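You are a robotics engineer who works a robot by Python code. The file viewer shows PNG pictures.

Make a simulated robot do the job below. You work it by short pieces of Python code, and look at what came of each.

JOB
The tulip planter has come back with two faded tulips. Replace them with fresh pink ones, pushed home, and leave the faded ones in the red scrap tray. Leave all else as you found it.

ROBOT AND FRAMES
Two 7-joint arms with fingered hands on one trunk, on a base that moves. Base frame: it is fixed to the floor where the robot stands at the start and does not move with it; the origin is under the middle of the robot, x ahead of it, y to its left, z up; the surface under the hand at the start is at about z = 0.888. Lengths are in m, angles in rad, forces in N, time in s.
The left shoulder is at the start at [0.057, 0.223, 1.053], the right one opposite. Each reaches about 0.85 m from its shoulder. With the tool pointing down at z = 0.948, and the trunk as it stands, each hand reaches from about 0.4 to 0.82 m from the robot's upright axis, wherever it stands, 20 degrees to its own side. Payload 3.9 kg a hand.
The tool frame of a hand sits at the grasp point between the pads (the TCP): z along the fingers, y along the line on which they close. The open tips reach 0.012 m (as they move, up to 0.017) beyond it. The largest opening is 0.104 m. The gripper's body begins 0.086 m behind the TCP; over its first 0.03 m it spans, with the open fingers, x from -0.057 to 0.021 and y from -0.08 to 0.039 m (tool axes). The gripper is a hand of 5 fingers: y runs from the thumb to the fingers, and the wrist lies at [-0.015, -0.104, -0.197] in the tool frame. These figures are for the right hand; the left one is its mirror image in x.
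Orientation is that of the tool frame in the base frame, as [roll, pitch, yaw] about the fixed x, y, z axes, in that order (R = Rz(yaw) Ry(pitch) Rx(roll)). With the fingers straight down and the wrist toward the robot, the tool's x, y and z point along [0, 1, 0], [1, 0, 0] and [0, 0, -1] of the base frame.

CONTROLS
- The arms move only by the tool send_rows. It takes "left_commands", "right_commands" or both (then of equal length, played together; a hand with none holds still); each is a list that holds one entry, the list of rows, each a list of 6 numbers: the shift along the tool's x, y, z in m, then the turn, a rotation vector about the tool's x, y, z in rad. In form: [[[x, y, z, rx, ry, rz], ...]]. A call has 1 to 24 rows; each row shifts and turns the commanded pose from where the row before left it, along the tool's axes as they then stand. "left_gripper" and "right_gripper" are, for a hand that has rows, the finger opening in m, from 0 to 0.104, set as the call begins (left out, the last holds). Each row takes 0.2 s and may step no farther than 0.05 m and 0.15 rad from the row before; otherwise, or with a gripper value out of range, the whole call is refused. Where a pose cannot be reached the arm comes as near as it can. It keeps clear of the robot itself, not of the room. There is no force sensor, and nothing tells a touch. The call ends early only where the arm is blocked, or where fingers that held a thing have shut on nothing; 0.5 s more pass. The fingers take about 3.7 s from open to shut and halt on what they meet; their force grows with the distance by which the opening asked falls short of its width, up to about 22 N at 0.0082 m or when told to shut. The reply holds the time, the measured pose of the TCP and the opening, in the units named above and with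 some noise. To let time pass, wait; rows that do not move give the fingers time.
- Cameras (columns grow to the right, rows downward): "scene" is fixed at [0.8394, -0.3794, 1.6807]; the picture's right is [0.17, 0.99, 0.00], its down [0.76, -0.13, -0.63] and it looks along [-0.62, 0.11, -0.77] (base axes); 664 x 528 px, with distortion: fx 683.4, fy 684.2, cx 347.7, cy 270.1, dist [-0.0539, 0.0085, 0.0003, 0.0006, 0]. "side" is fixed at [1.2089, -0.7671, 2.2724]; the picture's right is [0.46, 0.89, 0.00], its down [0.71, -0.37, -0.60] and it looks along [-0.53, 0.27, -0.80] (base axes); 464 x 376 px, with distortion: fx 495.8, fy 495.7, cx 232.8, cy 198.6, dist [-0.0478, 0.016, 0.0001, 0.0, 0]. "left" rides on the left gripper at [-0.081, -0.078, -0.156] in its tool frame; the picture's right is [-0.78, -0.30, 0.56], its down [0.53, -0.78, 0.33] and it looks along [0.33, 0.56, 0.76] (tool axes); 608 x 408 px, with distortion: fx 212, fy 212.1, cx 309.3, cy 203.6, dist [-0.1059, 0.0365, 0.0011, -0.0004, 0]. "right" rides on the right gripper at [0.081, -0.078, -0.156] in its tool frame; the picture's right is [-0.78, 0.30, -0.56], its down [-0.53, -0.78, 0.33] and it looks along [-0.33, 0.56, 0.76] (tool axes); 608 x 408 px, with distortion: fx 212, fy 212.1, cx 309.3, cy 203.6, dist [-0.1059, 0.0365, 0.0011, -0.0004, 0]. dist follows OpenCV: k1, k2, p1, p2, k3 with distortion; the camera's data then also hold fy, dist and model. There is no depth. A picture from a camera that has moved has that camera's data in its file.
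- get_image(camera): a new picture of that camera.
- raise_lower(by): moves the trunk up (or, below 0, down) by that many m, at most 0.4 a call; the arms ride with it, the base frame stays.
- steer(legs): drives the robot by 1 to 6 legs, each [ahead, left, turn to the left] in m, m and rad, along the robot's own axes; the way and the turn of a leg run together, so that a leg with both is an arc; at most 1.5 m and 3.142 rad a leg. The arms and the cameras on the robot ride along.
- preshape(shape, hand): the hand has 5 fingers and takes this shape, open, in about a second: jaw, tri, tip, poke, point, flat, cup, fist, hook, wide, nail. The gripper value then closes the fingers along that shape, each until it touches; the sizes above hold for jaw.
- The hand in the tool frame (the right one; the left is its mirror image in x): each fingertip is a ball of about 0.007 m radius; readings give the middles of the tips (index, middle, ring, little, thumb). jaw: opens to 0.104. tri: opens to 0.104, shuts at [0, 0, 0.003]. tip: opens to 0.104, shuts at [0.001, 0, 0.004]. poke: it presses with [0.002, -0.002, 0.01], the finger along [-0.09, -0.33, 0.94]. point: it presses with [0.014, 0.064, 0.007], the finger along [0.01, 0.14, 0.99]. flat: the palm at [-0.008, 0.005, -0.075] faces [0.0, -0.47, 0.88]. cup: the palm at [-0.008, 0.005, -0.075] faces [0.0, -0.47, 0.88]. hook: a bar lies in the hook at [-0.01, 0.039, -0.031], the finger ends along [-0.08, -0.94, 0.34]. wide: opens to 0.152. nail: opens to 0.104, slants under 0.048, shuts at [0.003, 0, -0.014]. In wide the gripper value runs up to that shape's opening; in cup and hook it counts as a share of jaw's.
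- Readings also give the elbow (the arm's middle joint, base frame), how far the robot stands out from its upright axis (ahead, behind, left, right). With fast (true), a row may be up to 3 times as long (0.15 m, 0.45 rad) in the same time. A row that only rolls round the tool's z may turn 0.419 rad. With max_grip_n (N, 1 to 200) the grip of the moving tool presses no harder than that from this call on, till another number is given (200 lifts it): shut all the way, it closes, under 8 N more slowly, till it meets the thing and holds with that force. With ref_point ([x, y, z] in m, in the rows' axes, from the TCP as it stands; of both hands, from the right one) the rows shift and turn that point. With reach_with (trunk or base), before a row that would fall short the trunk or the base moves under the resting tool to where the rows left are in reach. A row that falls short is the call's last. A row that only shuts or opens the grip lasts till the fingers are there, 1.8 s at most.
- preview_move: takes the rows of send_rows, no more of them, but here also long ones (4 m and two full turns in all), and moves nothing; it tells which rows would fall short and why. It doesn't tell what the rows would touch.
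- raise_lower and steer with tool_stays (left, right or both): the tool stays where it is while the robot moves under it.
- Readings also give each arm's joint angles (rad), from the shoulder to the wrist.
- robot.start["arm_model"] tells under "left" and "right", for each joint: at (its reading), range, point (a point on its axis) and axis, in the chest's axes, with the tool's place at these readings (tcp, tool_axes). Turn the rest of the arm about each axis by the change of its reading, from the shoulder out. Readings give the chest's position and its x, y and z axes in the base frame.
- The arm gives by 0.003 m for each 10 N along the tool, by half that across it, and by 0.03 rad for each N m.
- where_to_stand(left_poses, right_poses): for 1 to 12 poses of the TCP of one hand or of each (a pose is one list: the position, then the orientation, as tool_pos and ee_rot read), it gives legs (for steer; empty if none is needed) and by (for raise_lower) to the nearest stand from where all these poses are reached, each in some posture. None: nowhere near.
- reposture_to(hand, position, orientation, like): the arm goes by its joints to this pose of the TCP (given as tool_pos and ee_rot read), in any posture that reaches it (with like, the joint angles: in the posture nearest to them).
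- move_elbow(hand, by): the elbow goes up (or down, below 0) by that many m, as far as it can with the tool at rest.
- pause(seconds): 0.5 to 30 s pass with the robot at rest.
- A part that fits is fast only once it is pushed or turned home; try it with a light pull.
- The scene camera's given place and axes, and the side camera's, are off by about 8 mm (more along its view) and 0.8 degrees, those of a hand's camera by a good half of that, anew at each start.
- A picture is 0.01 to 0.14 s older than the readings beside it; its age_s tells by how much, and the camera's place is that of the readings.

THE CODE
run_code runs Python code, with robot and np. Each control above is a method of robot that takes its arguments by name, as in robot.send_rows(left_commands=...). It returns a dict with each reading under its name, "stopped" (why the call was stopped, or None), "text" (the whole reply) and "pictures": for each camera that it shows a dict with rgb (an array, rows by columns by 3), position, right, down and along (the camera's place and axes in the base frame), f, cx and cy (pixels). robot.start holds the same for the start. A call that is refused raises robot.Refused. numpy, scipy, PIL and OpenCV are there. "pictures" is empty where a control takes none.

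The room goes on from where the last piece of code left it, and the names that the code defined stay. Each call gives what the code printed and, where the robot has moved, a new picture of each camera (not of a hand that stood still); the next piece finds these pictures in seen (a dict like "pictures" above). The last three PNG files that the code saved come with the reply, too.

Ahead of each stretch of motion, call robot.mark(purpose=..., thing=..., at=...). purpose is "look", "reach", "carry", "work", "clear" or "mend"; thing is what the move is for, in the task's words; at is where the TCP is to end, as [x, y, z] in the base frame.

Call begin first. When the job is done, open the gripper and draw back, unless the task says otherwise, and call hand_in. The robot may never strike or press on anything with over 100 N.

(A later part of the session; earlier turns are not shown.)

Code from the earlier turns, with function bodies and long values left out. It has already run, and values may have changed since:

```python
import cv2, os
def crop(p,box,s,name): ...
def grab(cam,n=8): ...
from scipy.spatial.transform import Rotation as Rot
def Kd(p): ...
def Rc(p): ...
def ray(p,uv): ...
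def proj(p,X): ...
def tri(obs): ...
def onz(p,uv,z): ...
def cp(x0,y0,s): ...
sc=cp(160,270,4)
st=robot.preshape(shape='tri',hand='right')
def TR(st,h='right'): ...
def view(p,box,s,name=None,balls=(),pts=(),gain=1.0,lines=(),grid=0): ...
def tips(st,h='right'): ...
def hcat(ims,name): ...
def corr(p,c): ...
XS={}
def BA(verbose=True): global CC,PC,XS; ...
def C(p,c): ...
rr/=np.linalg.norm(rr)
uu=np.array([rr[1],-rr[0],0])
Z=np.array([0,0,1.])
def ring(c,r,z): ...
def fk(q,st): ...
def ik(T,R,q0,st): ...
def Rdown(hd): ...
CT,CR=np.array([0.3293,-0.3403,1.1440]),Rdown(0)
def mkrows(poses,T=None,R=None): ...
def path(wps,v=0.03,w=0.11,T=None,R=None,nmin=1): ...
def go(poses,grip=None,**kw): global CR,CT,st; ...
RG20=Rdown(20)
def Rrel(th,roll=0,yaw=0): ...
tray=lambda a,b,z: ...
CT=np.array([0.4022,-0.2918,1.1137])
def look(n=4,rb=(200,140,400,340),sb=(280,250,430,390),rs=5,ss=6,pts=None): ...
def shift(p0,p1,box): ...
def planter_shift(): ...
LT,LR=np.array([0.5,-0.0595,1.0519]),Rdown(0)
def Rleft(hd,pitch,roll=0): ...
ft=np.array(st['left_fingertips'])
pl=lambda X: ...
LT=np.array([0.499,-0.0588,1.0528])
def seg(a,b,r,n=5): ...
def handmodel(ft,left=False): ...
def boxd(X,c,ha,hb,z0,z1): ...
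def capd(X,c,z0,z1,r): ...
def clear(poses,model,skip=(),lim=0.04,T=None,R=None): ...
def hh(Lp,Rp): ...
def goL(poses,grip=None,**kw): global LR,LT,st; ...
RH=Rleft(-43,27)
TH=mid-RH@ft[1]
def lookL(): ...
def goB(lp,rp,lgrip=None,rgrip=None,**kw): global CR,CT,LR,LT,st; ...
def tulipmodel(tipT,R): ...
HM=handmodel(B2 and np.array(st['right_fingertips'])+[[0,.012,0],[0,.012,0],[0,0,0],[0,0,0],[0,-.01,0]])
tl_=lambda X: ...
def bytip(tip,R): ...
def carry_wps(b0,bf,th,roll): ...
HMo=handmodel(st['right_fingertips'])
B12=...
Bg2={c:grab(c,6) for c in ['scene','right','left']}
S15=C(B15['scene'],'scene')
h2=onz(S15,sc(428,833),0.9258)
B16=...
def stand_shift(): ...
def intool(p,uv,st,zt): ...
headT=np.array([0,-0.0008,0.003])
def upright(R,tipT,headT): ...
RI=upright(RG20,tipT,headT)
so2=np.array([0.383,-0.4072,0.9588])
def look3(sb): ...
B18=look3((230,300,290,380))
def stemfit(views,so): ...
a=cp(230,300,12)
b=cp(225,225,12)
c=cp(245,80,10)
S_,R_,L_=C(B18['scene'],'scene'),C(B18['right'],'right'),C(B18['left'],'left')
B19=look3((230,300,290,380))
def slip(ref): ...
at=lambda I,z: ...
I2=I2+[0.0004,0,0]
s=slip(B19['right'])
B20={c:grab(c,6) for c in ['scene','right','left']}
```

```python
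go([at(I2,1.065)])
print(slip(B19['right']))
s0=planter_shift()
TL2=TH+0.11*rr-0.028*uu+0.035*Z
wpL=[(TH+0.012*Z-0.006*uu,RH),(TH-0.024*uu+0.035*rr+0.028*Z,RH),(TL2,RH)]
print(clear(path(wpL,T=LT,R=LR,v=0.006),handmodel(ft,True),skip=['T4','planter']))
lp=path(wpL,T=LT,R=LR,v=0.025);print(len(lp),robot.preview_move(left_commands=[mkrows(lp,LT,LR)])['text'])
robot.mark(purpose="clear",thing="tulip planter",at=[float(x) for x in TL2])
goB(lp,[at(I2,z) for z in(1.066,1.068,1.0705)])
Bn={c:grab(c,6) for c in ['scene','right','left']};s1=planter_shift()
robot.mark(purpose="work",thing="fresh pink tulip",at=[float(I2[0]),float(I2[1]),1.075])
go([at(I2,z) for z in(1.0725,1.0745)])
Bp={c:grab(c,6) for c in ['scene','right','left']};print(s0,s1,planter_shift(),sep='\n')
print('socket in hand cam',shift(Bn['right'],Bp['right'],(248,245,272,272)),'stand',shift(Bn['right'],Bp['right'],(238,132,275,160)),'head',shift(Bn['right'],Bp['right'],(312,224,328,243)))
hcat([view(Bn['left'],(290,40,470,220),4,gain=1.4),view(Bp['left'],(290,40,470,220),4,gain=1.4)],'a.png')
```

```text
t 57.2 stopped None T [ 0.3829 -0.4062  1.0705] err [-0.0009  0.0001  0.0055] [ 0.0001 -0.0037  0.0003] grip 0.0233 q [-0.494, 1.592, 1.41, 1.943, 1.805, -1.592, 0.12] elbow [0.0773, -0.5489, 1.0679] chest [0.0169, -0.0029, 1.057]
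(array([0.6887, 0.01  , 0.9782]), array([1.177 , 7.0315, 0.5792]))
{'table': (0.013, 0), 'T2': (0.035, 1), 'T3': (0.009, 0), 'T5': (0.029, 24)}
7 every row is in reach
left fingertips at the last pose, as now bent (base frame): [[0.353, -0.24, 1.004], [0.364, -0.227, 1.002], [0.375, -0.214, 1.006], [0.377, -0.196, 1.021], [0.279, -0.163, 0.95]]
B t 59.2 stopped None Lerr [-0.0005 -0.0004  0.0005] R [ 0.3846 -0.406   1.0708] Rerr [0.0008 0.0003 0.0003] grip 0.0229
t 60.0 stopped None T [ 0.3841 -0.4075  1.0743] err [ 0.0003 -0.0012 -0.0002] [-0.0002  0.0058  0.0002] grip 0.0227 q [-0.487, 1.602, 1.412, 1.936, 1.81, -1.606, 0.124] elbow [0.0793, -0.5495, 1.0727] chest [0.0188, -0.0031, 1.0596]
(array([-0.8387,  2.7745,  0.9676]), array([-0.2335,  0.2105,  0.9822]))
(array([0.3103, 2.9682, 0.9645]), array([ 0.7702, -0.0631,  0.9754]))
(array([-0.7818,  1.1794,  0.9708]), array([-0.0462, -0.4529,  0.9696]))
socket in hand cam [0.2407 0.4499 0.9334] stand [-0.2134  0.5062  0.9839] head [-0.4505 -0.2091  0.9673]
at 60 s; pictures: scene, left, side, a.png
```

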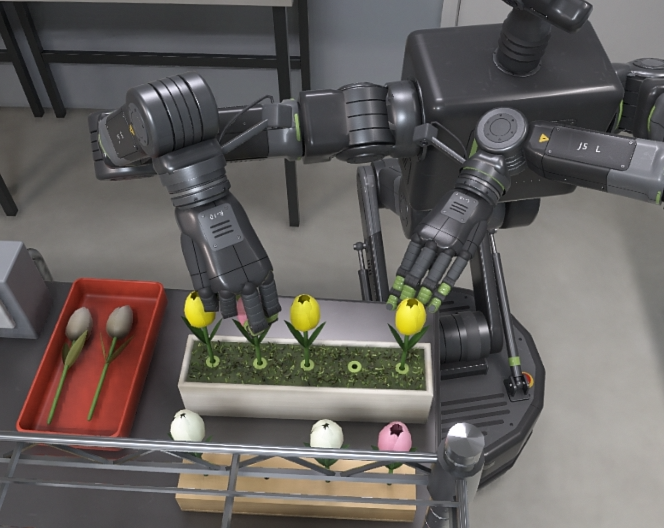

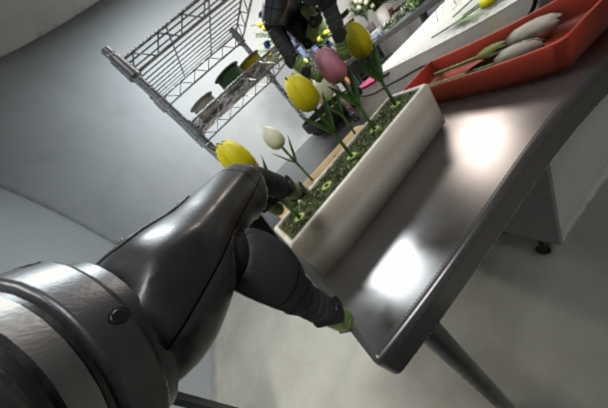

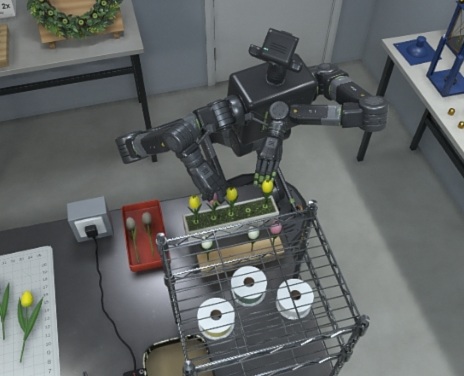

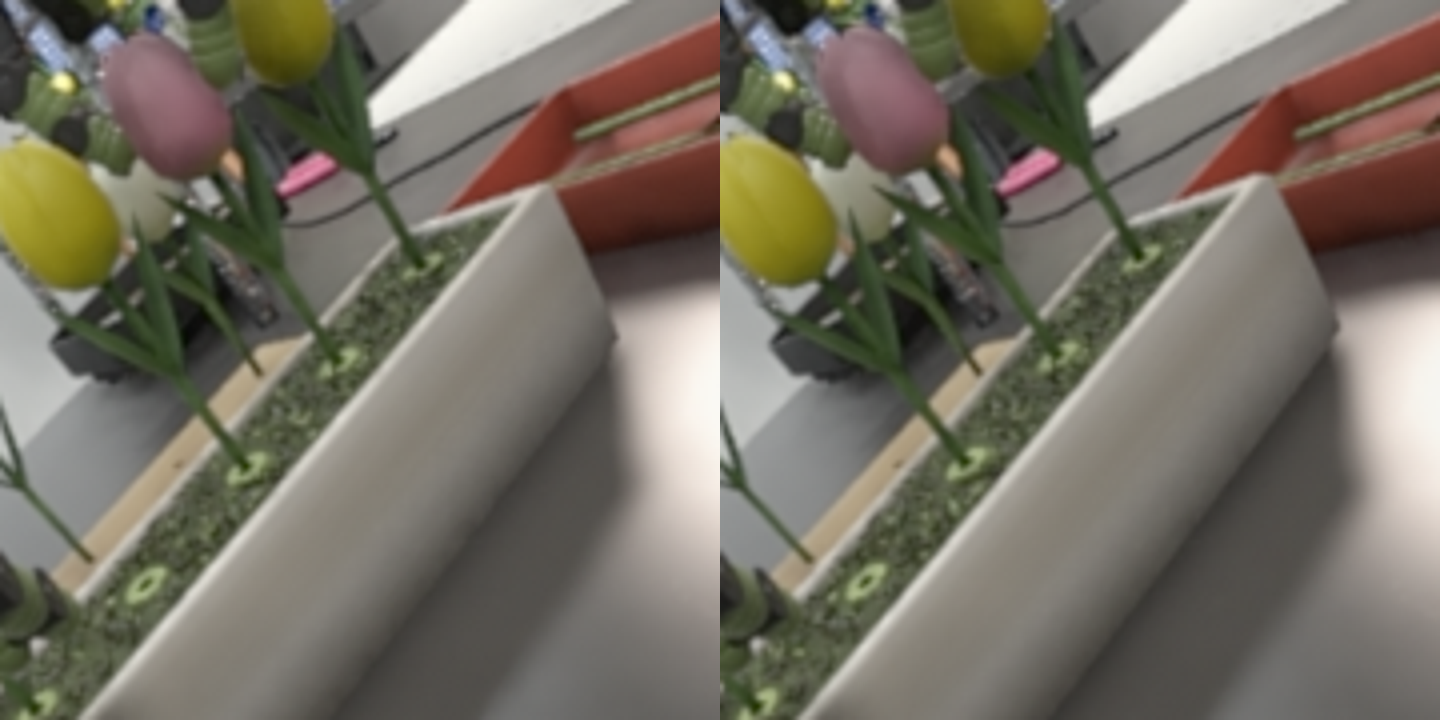

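```python
go([at(I2,z) for z in(1.072,1.069)])
robot.mark(purpose="clear",thing="fresh pink tulip",at=[float(I2[0]),float(I2[1]),1.11])
go([(CT,CR)],grip=0.05)
print(planter_shift())
p4=onz(S15,sc(946,636),1.0668);h4=XS['h4'];print(p4,XS['p4'])
a=cp(170,100,5);print(tri([(S15,sc(946,636)),(C(B16['right'],'right'),a(307,98)),(C(B12['right'],'right'),a(647,38))]))
f4=np.r_[(p4*0.82+h4*0.18)[:2],1.0455]+RG20@[0,0.0005,0]
c0=CT.copy()
wp=[(c0+0.028*Z,RI),(c0+0.05*Z+0.03*uu+0.015*rr,RG20),(f4-0.03*rr-0.025*uu+0.06*Z,RG20),(f4+0.038*Z,RG20)]
fine=path(wp,v=0.005,w=0.03);c1=clear(fine[5:],HMo,skip=['F2','T4'],lim=0.08);print(c1,len(fine),min(hh((LT,LR),p) for p in fine))
ps=path(wp,v=0.028,w=0.12);pv=robot.preview_move(right_commands=[mkrows(ps)])['text'];print(len(ps),pv)
if pv.startswith('every row') and min(v[0] for v in c1.values())>0.005:
    robot.mark(purpose="reach",thing="second fresh pink tulip",at=[float(x) for x in f4])
    go(ps,grip=0.056)
    B21=look(sb=(170,270,450,500),ss=4,pts=[XS['h1'],h2,XS['h3'],XS['h4'],p4],rb=(170,100,400,340))
```

```text
t 60.8 stopped None T [ 0.385  -0.4071  1.0697] err [ 0.0012 -0.0008  0.0007] [ 0.0003 -0.0014 -0.0018] grip 0.0239 q [-0.49, 1.593, 1.405, 1.941, 1.803, -1.593, 0.122] elbow [0.0745, -0.5496, 1.0725] chest [0.0183, -0.0029, 1.0597]
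t 62.4 stopped None T [ 0.3835 -0.4064  1.071 ] err [-0.0003 -0.0001  0.002 ] [0.0002 0.0049 0.0002] grip 0.0504 q [-0.49, 1.593, 1.405, 1.941, 1.805, -1.595, 0.12] elbow [0.0745, -0.5496, 1.0725] chest [0.0185, -0.0029, 1.0597]
(array([0.0215, 3.2082, 0.9662]), array([ 0.4283, -0.9097,  0.9668]))
[ 0.5453 -0.2775  1.0668] [ 0.5455 -0.2776  1.0668]
(array([ 0.5458, -0.2776,  1.0665]), [array([0. , 0.7]), array([-1.9,  0.8]), array([ 1. , -0.6])])
{'T1': (0.021, 0), 'T2': (0.005, 0), 'T3': (0.018, 0), 'F3': (0.031, 30), 'F4': (0.014, 47), 'T5': (0.077, 40), 'rack': (0.077, 47)} 53 0.15255579058214852
11 every row is in reach
right fingertips at the last pose, as now bent (base frame): [[0.572, -0.258, 1.08], [0.579, -0.275, 1.08], [0.547, -0.303, 1.14], [0.551, -0.315, 1.146], [0.514, -0.289, 1.081]]
at 62 s; pictures: scene, right, side
```

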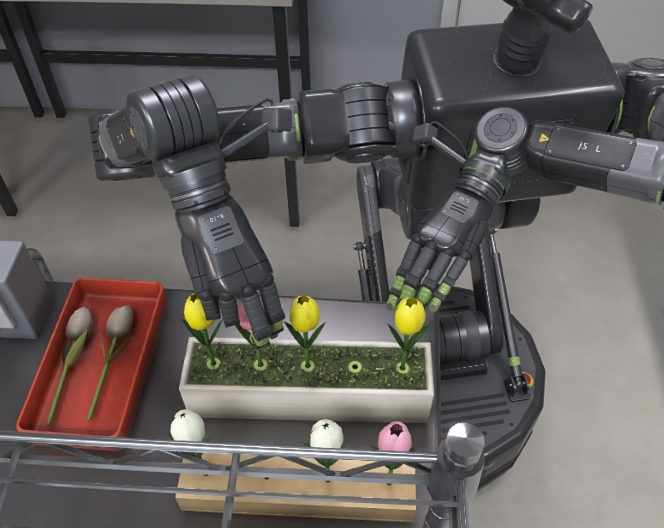

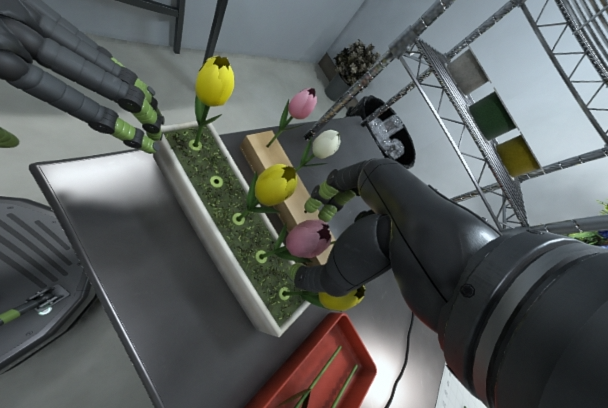

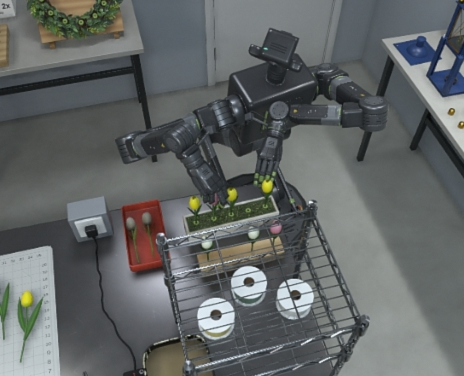

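```python
wp=[(c0+0.034*Z,RI),(c0+0.054*Z+0.03*uu+0.015*rr,RG20),(f4-0.03*rr-0.025*uu+0.06*Z,RG20),(f4+0.038*Z,RG20)]
ps=path(wp,v=0.028,w=0.12)
robot.mark(purpose="reach",thing="second fresh pink tulip",at=[float(x) for x in f4])
go(ps,grip=0.056)
B21=look(sb=(170,270,450,500),ss=4,pts=[XS['h1'],h2,XS['h3'],XS['h4'],p4],rb=(170,100,400,340))
print(robot.preview_move(right_commands=[[[0]*6]])['text'],tips(st))
```

```text
t 65.1 stopped None T [ 0.5446 -0.2777  1.0843] err [-0.0008 -0.0006  0.0008] [0.0036 0.0019 0.0011] grip 0.0551 q [-0.77, 2.162, 1.421, 1.602, 1.752, -1.319, 0.307] elbow [0.2202, -0.4858, 1.1663] chest [0.0193, -0.0021, 1.0578]
every row is in reach
right fingertips at the last pose, as now bent (base frame): [[0.575, -0.257, 1.079], [0.581, -0.274, 1.079], [0.547, -0.303, 1.138], [0.551, -0.315, 1.145], [0.512, -0.29, 1.08]] [[ 0.5753 -0.2566  1.0807]
 [ 0.5808 -0.274   1.0796]
 [ 0.5473 -0.304   1.1397]
 [ 0.5506 -0.3151  1.1462]
 [ 0.5107 -0.2901  1.0805]]
at 65 s; pictures: scene, right, side, a.png, b.png
```

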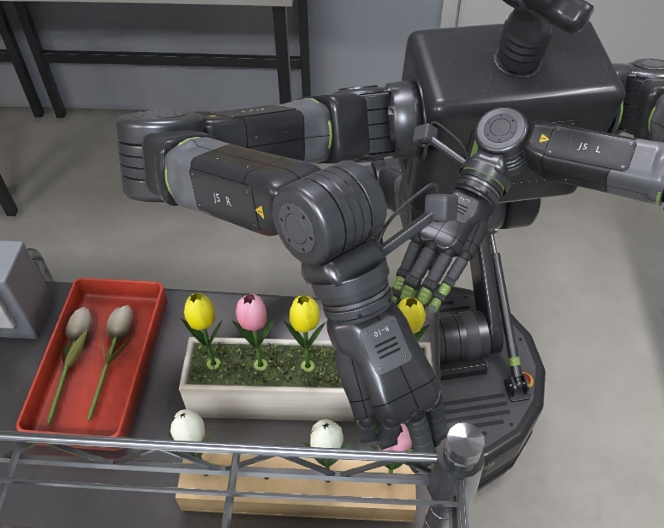

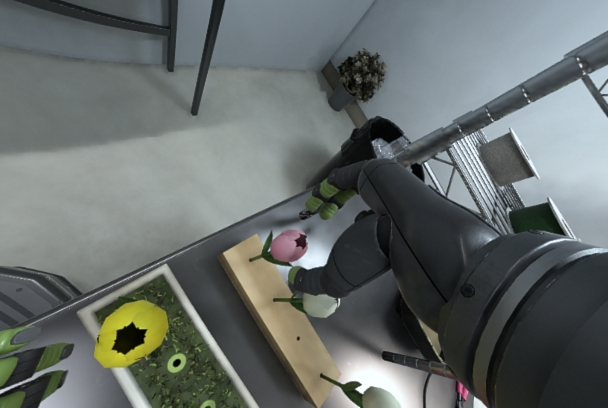

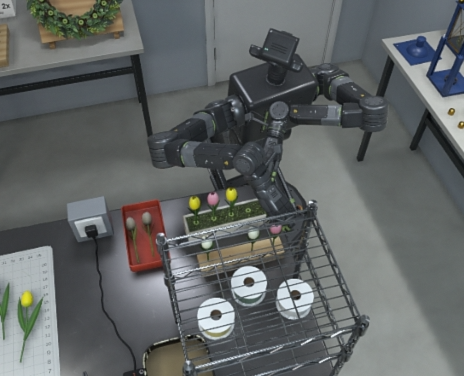

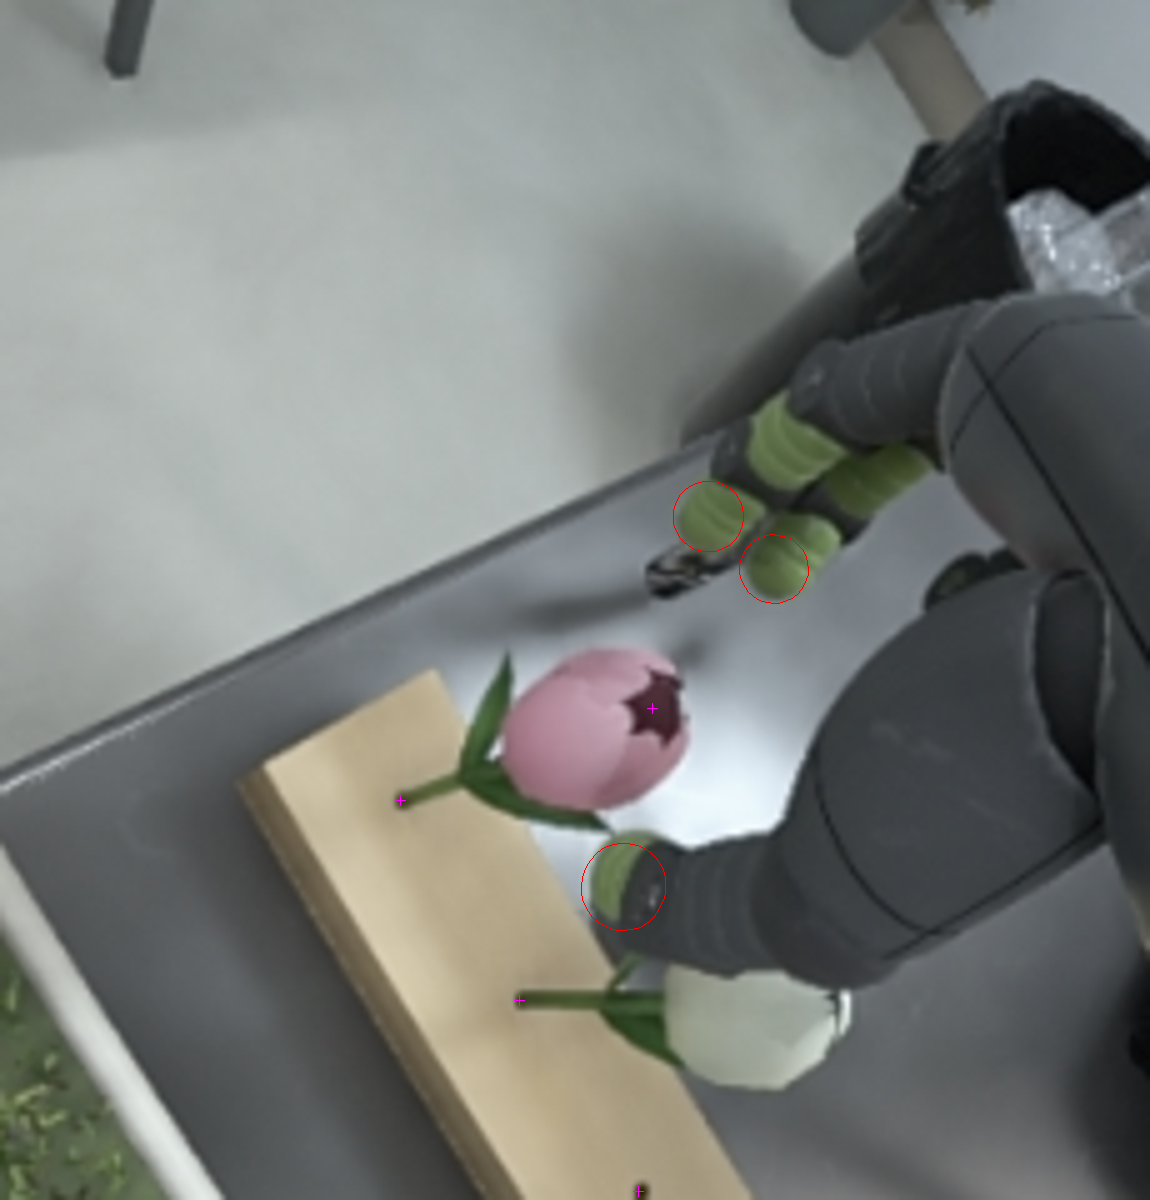

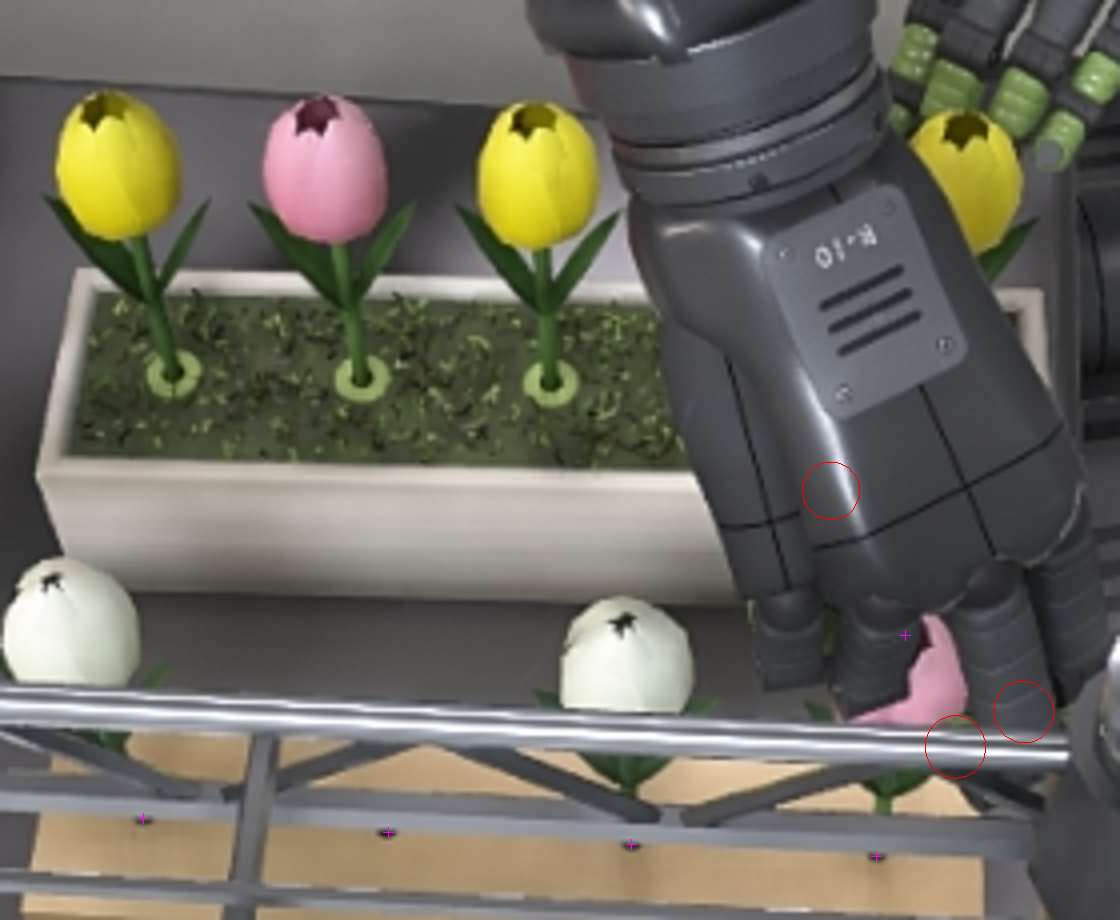

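```python
f4=f4+[0.0005,0,0]
go(path([(f4,RG20)],v=0.018),grip=0.048)
go([(CT,CR)],grip=0.0,max_grip_n=15)
print(st['right_fingertips'])
if 0.02<st['right_grip_width']<0.028:
    robot.mark(purpose="carry",thing="second fresh pink tulip",at=[0.405,-0.2925,1.125])
    ax=(p4-h4)/(p4-h4)[2]
    go([(f4+ax*d,RG20) for d in (0.003,0.009,0.017,0.027,0.04,0.05)])
print(stand_shift(),st['right_fingertips'])
B22=look(n=6,rb=(220,190,340,310),rs=8,sb=(340,390,460,520),ss=6,pts=[])
B22['left']=grab('left',6)
view(B22['left'],(220,80,360,220),7,'c.png',gain=1.4)
```

```text
t 66.1 stopped None T [ 0.5453 -0.2775  1.0469] err [-0.0006 -0.0004  0.0014] [ 0.0043 -0.0001  0.0011] grip 0.0469 q [-0.845, 2.115, 1.422, 1.684, 1.691, -1.255, 0.34] elbow [0.2151, -0.4944, 1.151] chest [0.0182, -0.0017, 1.0598]
t 68.0 stopped None T [ 0.5456 -0.2774  1.0469] err [-0.0003 -0.0003  0.0014] [ 0.0043 -0.0001  0.0011] grip 0.0228 q [-0.846, 2.117, 1.422, 1.682, 1.691, -1.255, 0.339] elbow [0.2151, -0.4944, 1.151] chest [0.018, -0.0016, 1.0598]
[[0.009, 0.0181, 0.0043], [-0.0092, 0.0192, 0.0043], [-0.0261, -0.0073, -0.061], [-0.0357, -0.0074, -0.0664], [-0.0015, -0.0218, 0.0032]]
t 70.4 stopped None T [ 0.5479 -0.2784  1.0951] err [ 0.0013 -0.0008 -0.0004] [ 0.0043 -0.0001  0.0011] grip 0.0228 q [-0.768, 2.178, 1.436, 1.569, 1.759, -1.339, 0.291] elbow [0.2243, -0.4801, 1.1748] chest [0.0181, -0.0016, 1.0598]
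(array([0.0371, 0.012 , 0.989 ]), array([-0.3636, -0.1896,  0.8186])) [[0.009, 0.0181, 0.0043], [-0.0092, 0.0171, 0.0032], [-0.0249, -0.0042, -0.0658], [-0.0372, -0.0045, -0.0708], [-0.0015, -0.0218, 0.0032]]
at 70 s; pictures: scene, right, side, a.png, b.png, c.png
```

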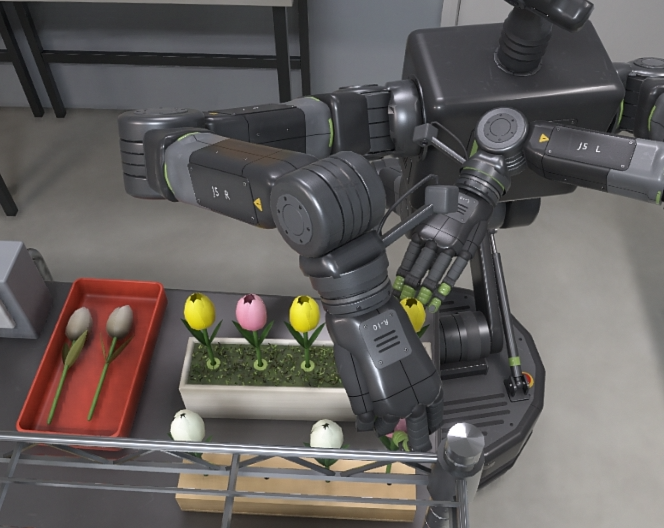

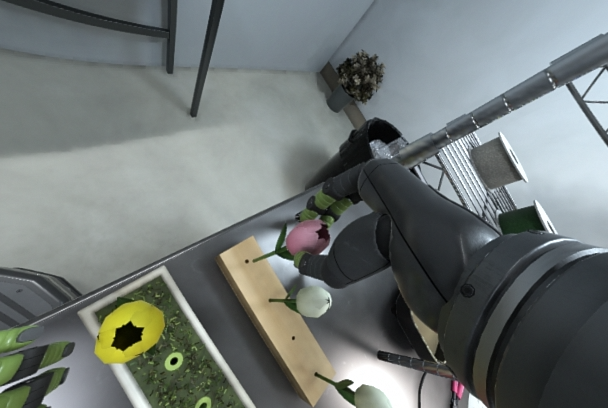

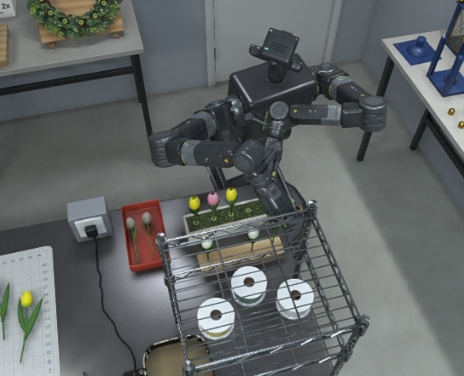

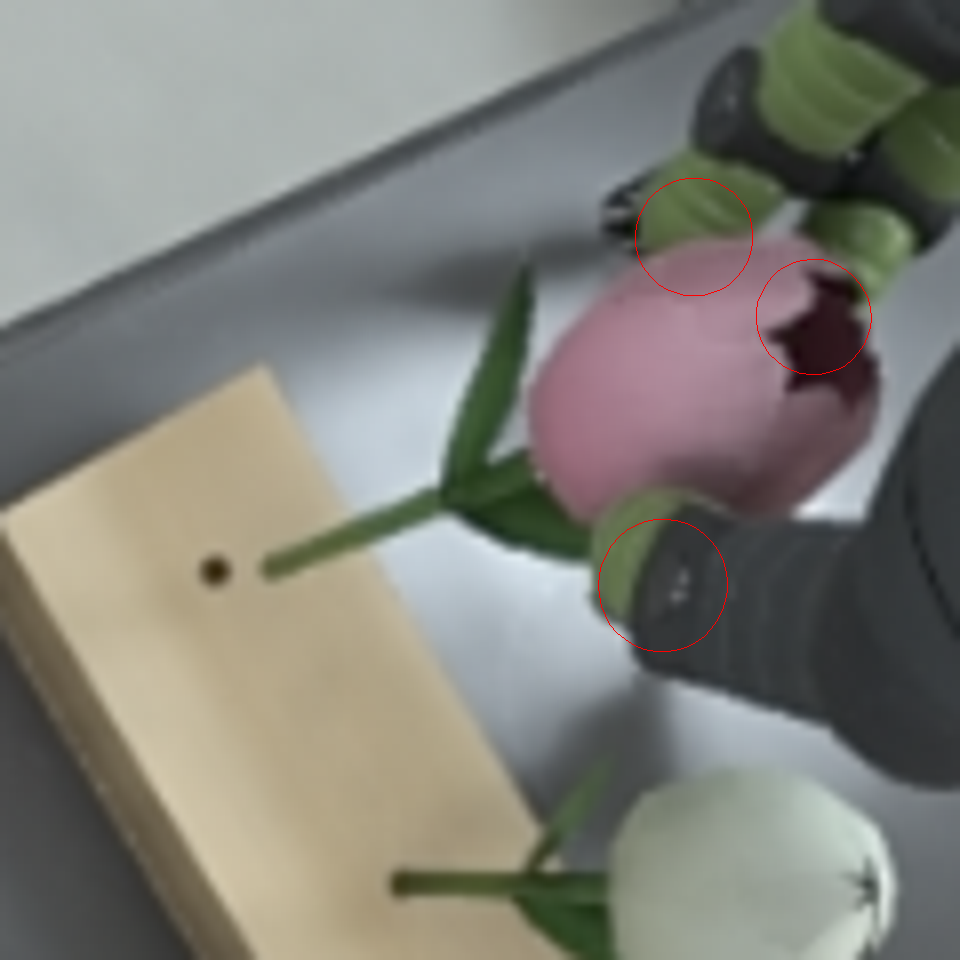

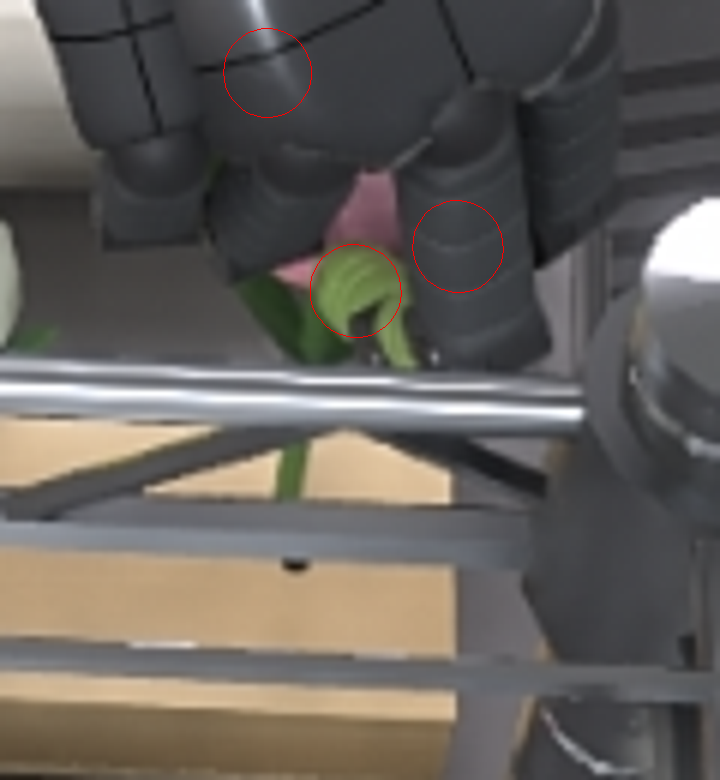

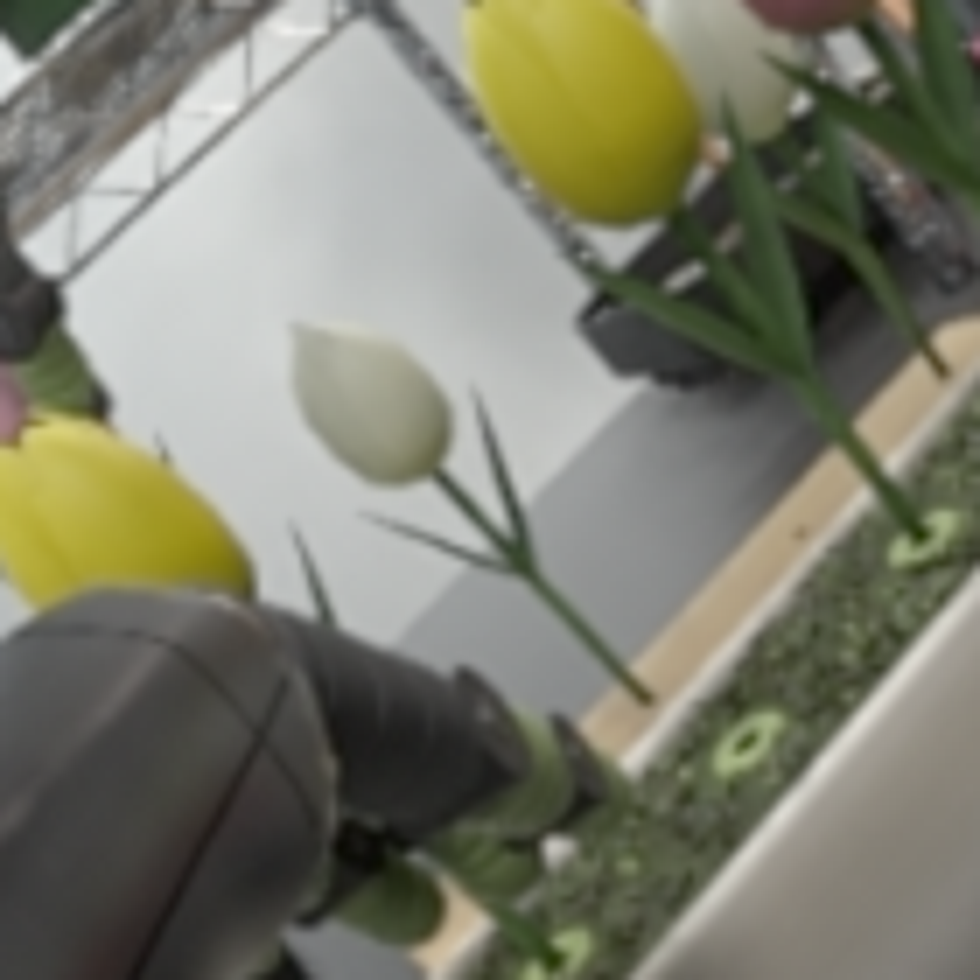

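```python
b=cp(220,190,8);R22=C(B22['right'],'right');tip_uv=b(272,569)
T,R=TR(st)
tipT=intool(R22,tip_uv,st,0.153);print(tipT)
RI=upright(RG20,tipT,headT);print(Rot.from_matrix(RI@RG20.T).as_rotvec())
def ringc(p,uv,w=9):
    im=np.asarray(p['rgb']);x,y=int(round(uv[0])),int(round(uv[1]));c=im[y-w:y+w+1,x-w:x+w+1,1]
    big=cv2.resize(c.astype(np.float32),None,fx=8,fy=8,interpolation=cv2.INTER_CUBIC);m=(big>(np.percentile(c,92)+np.percentile(c,35))/2).astype(np.uint8)
    cs,_=cv2.findContours(m,cv2.RETR_EXTERNAL,cv2.CHAIN_APPROX_NONE);e=cv2.fitEllipse(max(cs,key=cv2.contourArea))
    return cp(x-w,y-w,8)(*e[0])
u4=ringc(Bn['scene'],(355,367))+np.array([-0.3,-0.55]);so4=onz(S15,u4,0.9588);print(u4,so4,onz(R22,ringc(B22['right'],(173,361),14),0.9588))
TM=tulipmodel(tipT,R);tw=T+R@tipT
wp=[bytip(tw+0.03*Z-0.02*uu,RG20),bytip(so4+0.062*uu+0.004*rr+0.028*Z,RI),bytip(so4+0.02*uu+0.024*Z,RI),bytip(so4+0.011*Z,RI)]
fine=path(wp,v=0.006);print(clear(fine,TM,skip=['F2','F4','T4']),clear(fine,HM,skip=['F2','F4','T4']),min(hh((LT,LR),p) for p in fine))
ps=path(wp,v=0.026);pv=robot.preview_move(right_commands=[mkrows(ps)])['text'];print(pv)
def look3(sb):
    Bx={c:grab(c,10) for c in ['scene','right','left']};Bx['st']=st
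    view(Bx['right'],(225,225,305,295),12,'a.png',gain=1.3);view(Bx['scene'],sb,12,'b.png',gain=1.2);view(Bx['left'],(250,100,350,200),10,'c.png',gain=1.4)
    return Bx
if pv.startswith('every row'):
    go(ps)
    B23=look3((325,303,385,383))
```

```text
[-0.0019 -0.0006  0.153 ]
[ 0.0113  0.0054 -0.    ]
[354.6713 366.482 ] [ 0.4042 -0.2925  0.9588] [ 0.4062 -0.2915  0.9588]
{'stand': (0.015, 0), 'F3': (0.024, 0), 'planter': (0.006, 30), 'T5': (0.013, 30), 'T3': (0.015, 30)} {'T3': (0.037, 30), 'T5': (0.031, 30)} 0.09541364730213285
every row is in reach
right fingertips at the last pose, as now bent (base frame): [[0.419, -0.278, 1.119], [0.425, -0.294, 1.12], [0.409, -0.318, 1.188], [0.413, -0.329, 1.192], [0.385, -0.301, 1.12]]
t 72.7 stopped None T [ 0.4063 -0.2921  1.1226] err [ 0.0013  0.0002 -0.0002] [-0.0041  0.0011  0.0002] grip 0.0228 q [-0.524, 1.92, 1.489, 1.941, 1.876, -1.557, 0.456] elbow [0.1433, -0.5257, 1.1538] chest [0.0185, -0.0017, 1.0571]
at 73 s; pictures: scene, right, side, a.png, b.png, c.png
```

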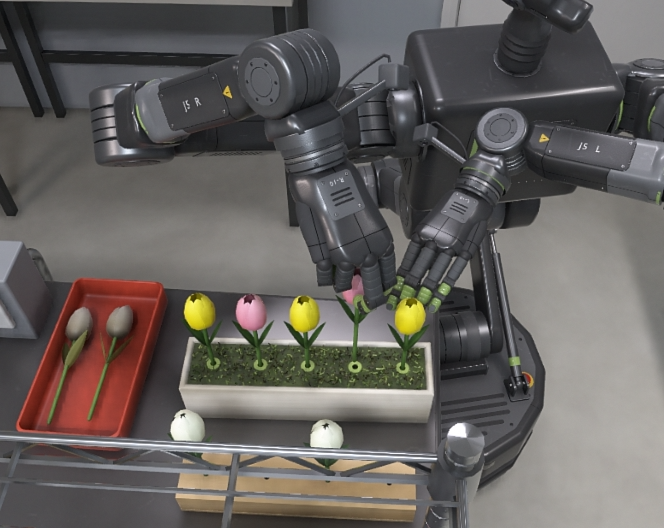

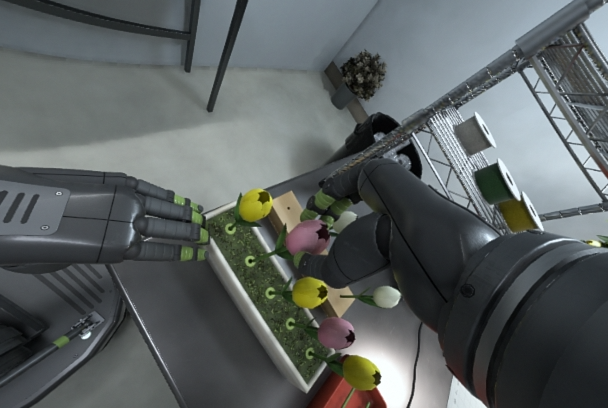

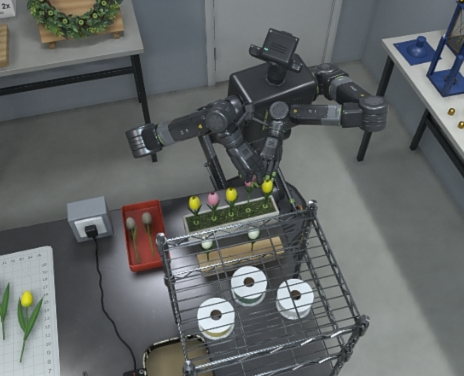

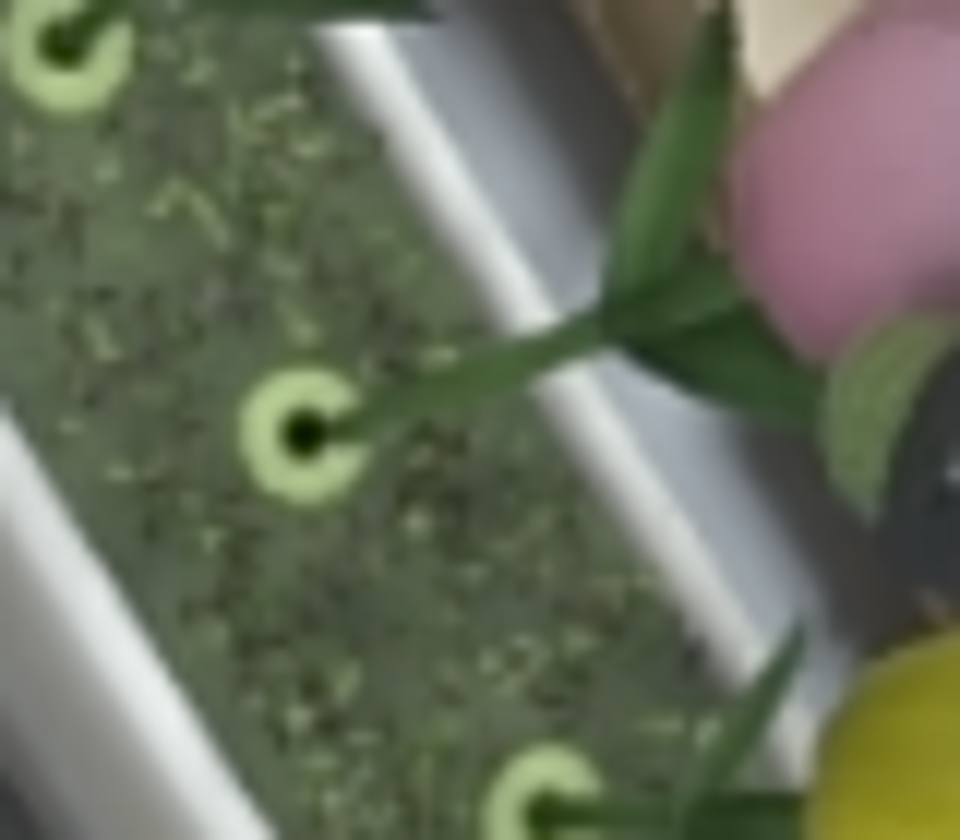

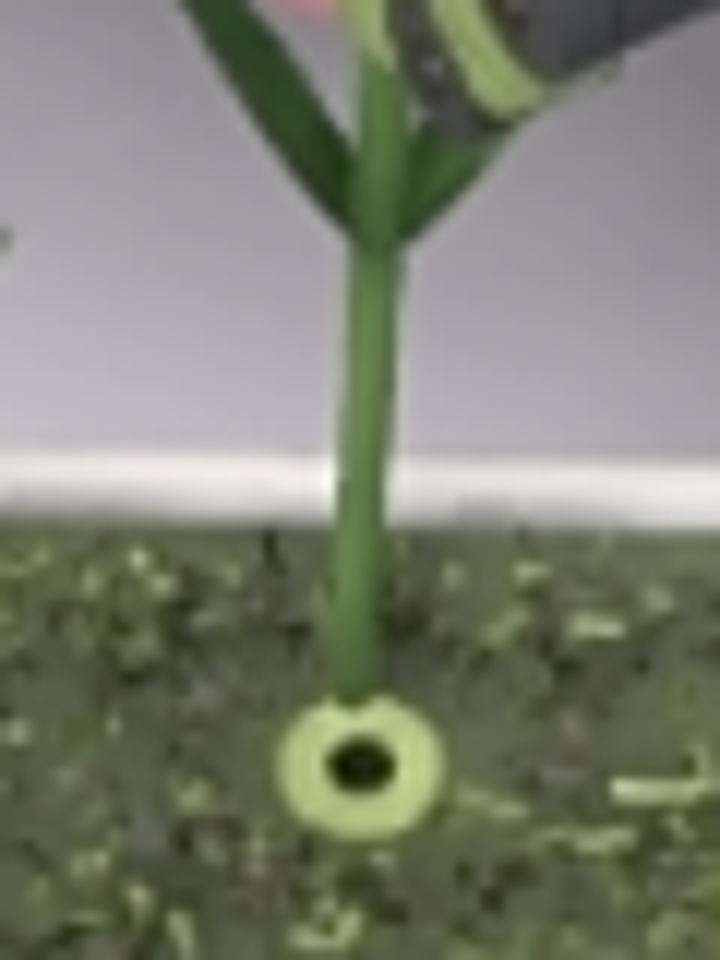

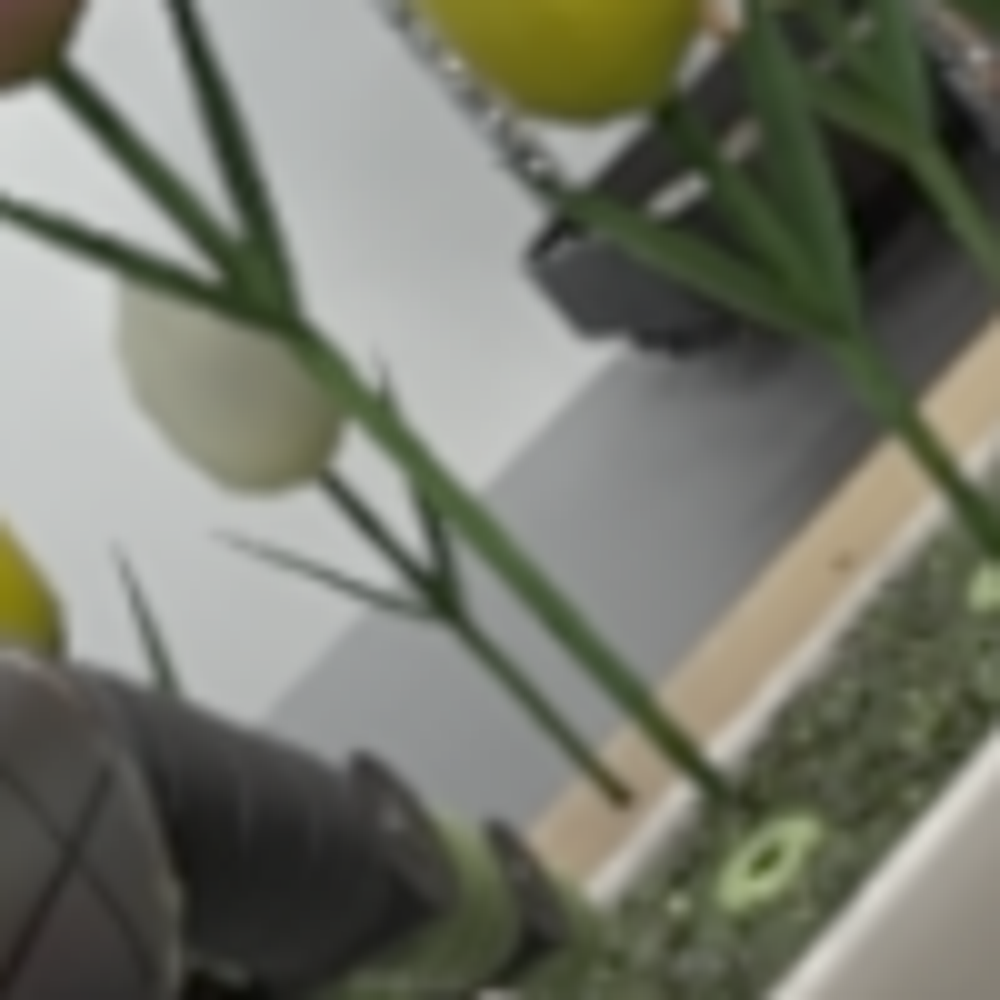

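```python
a=cp(325,303,12);b=cp(225,225,12);c=cp(250,100,10)
S_,R_,L_=C(B23['scene'],'scene'),C(B23['right'],'right'),C(B23['left'],'left')
off=stemfit([(S_,a(360,765),[a(376,280),a(363,490),a(351,700)]),(R_,b(304,433),[b(548,351),b(352,426),b(720,284)]),(L_,c(768,861),[c(70,85),c(550,603),c(690,762)])],so4)
d=-(off[0]+off[1])/2
if np.linalg.norm(d)<0.003:
    I4=CT+np.r_[d,0]
    go([(I4-0.005*Z,RI),(I4-0.009*Z,RI)])
    B24=look3((325,303,385,383))
```

```text
h 0 offset mm [-0.7064 -1.1911] per cam [-1.323  -1.3491 -1.4022] res [ 0.0076 -0.0258  0.0184]
h 0.013 offset mm [-0.6354 -1.0264] per cam [-1.1362 -1.206  -1.1979] res [-0.0031  0.0104 -0.0074]
h 0.08 offset mm [-0.2695 -0.1778] per cam [-0.1735 -0.4685 -0.1445] res [-0.0582  0.197  -0.1404]
[[0.22, 0.98], [0.4, 0.91], [0.48, 0.88]]
t 73.7 stopped None T [ 0.4055 -0.2919  1.1122] err [-0.0001 -0.0007 -0.0016] [-0.0044  0.002   0.0002] grip 0.0215 q [-0.579, 1.906, 1.529, 1.965, 1.855, -1.552, 0.464] elbow [0.1443, -0.5252, 1.1452] chest [0.0189, -0.0024, 1.0594]
at 74 s; pictures: scene, right, side, a.png, b.png, c.png
```

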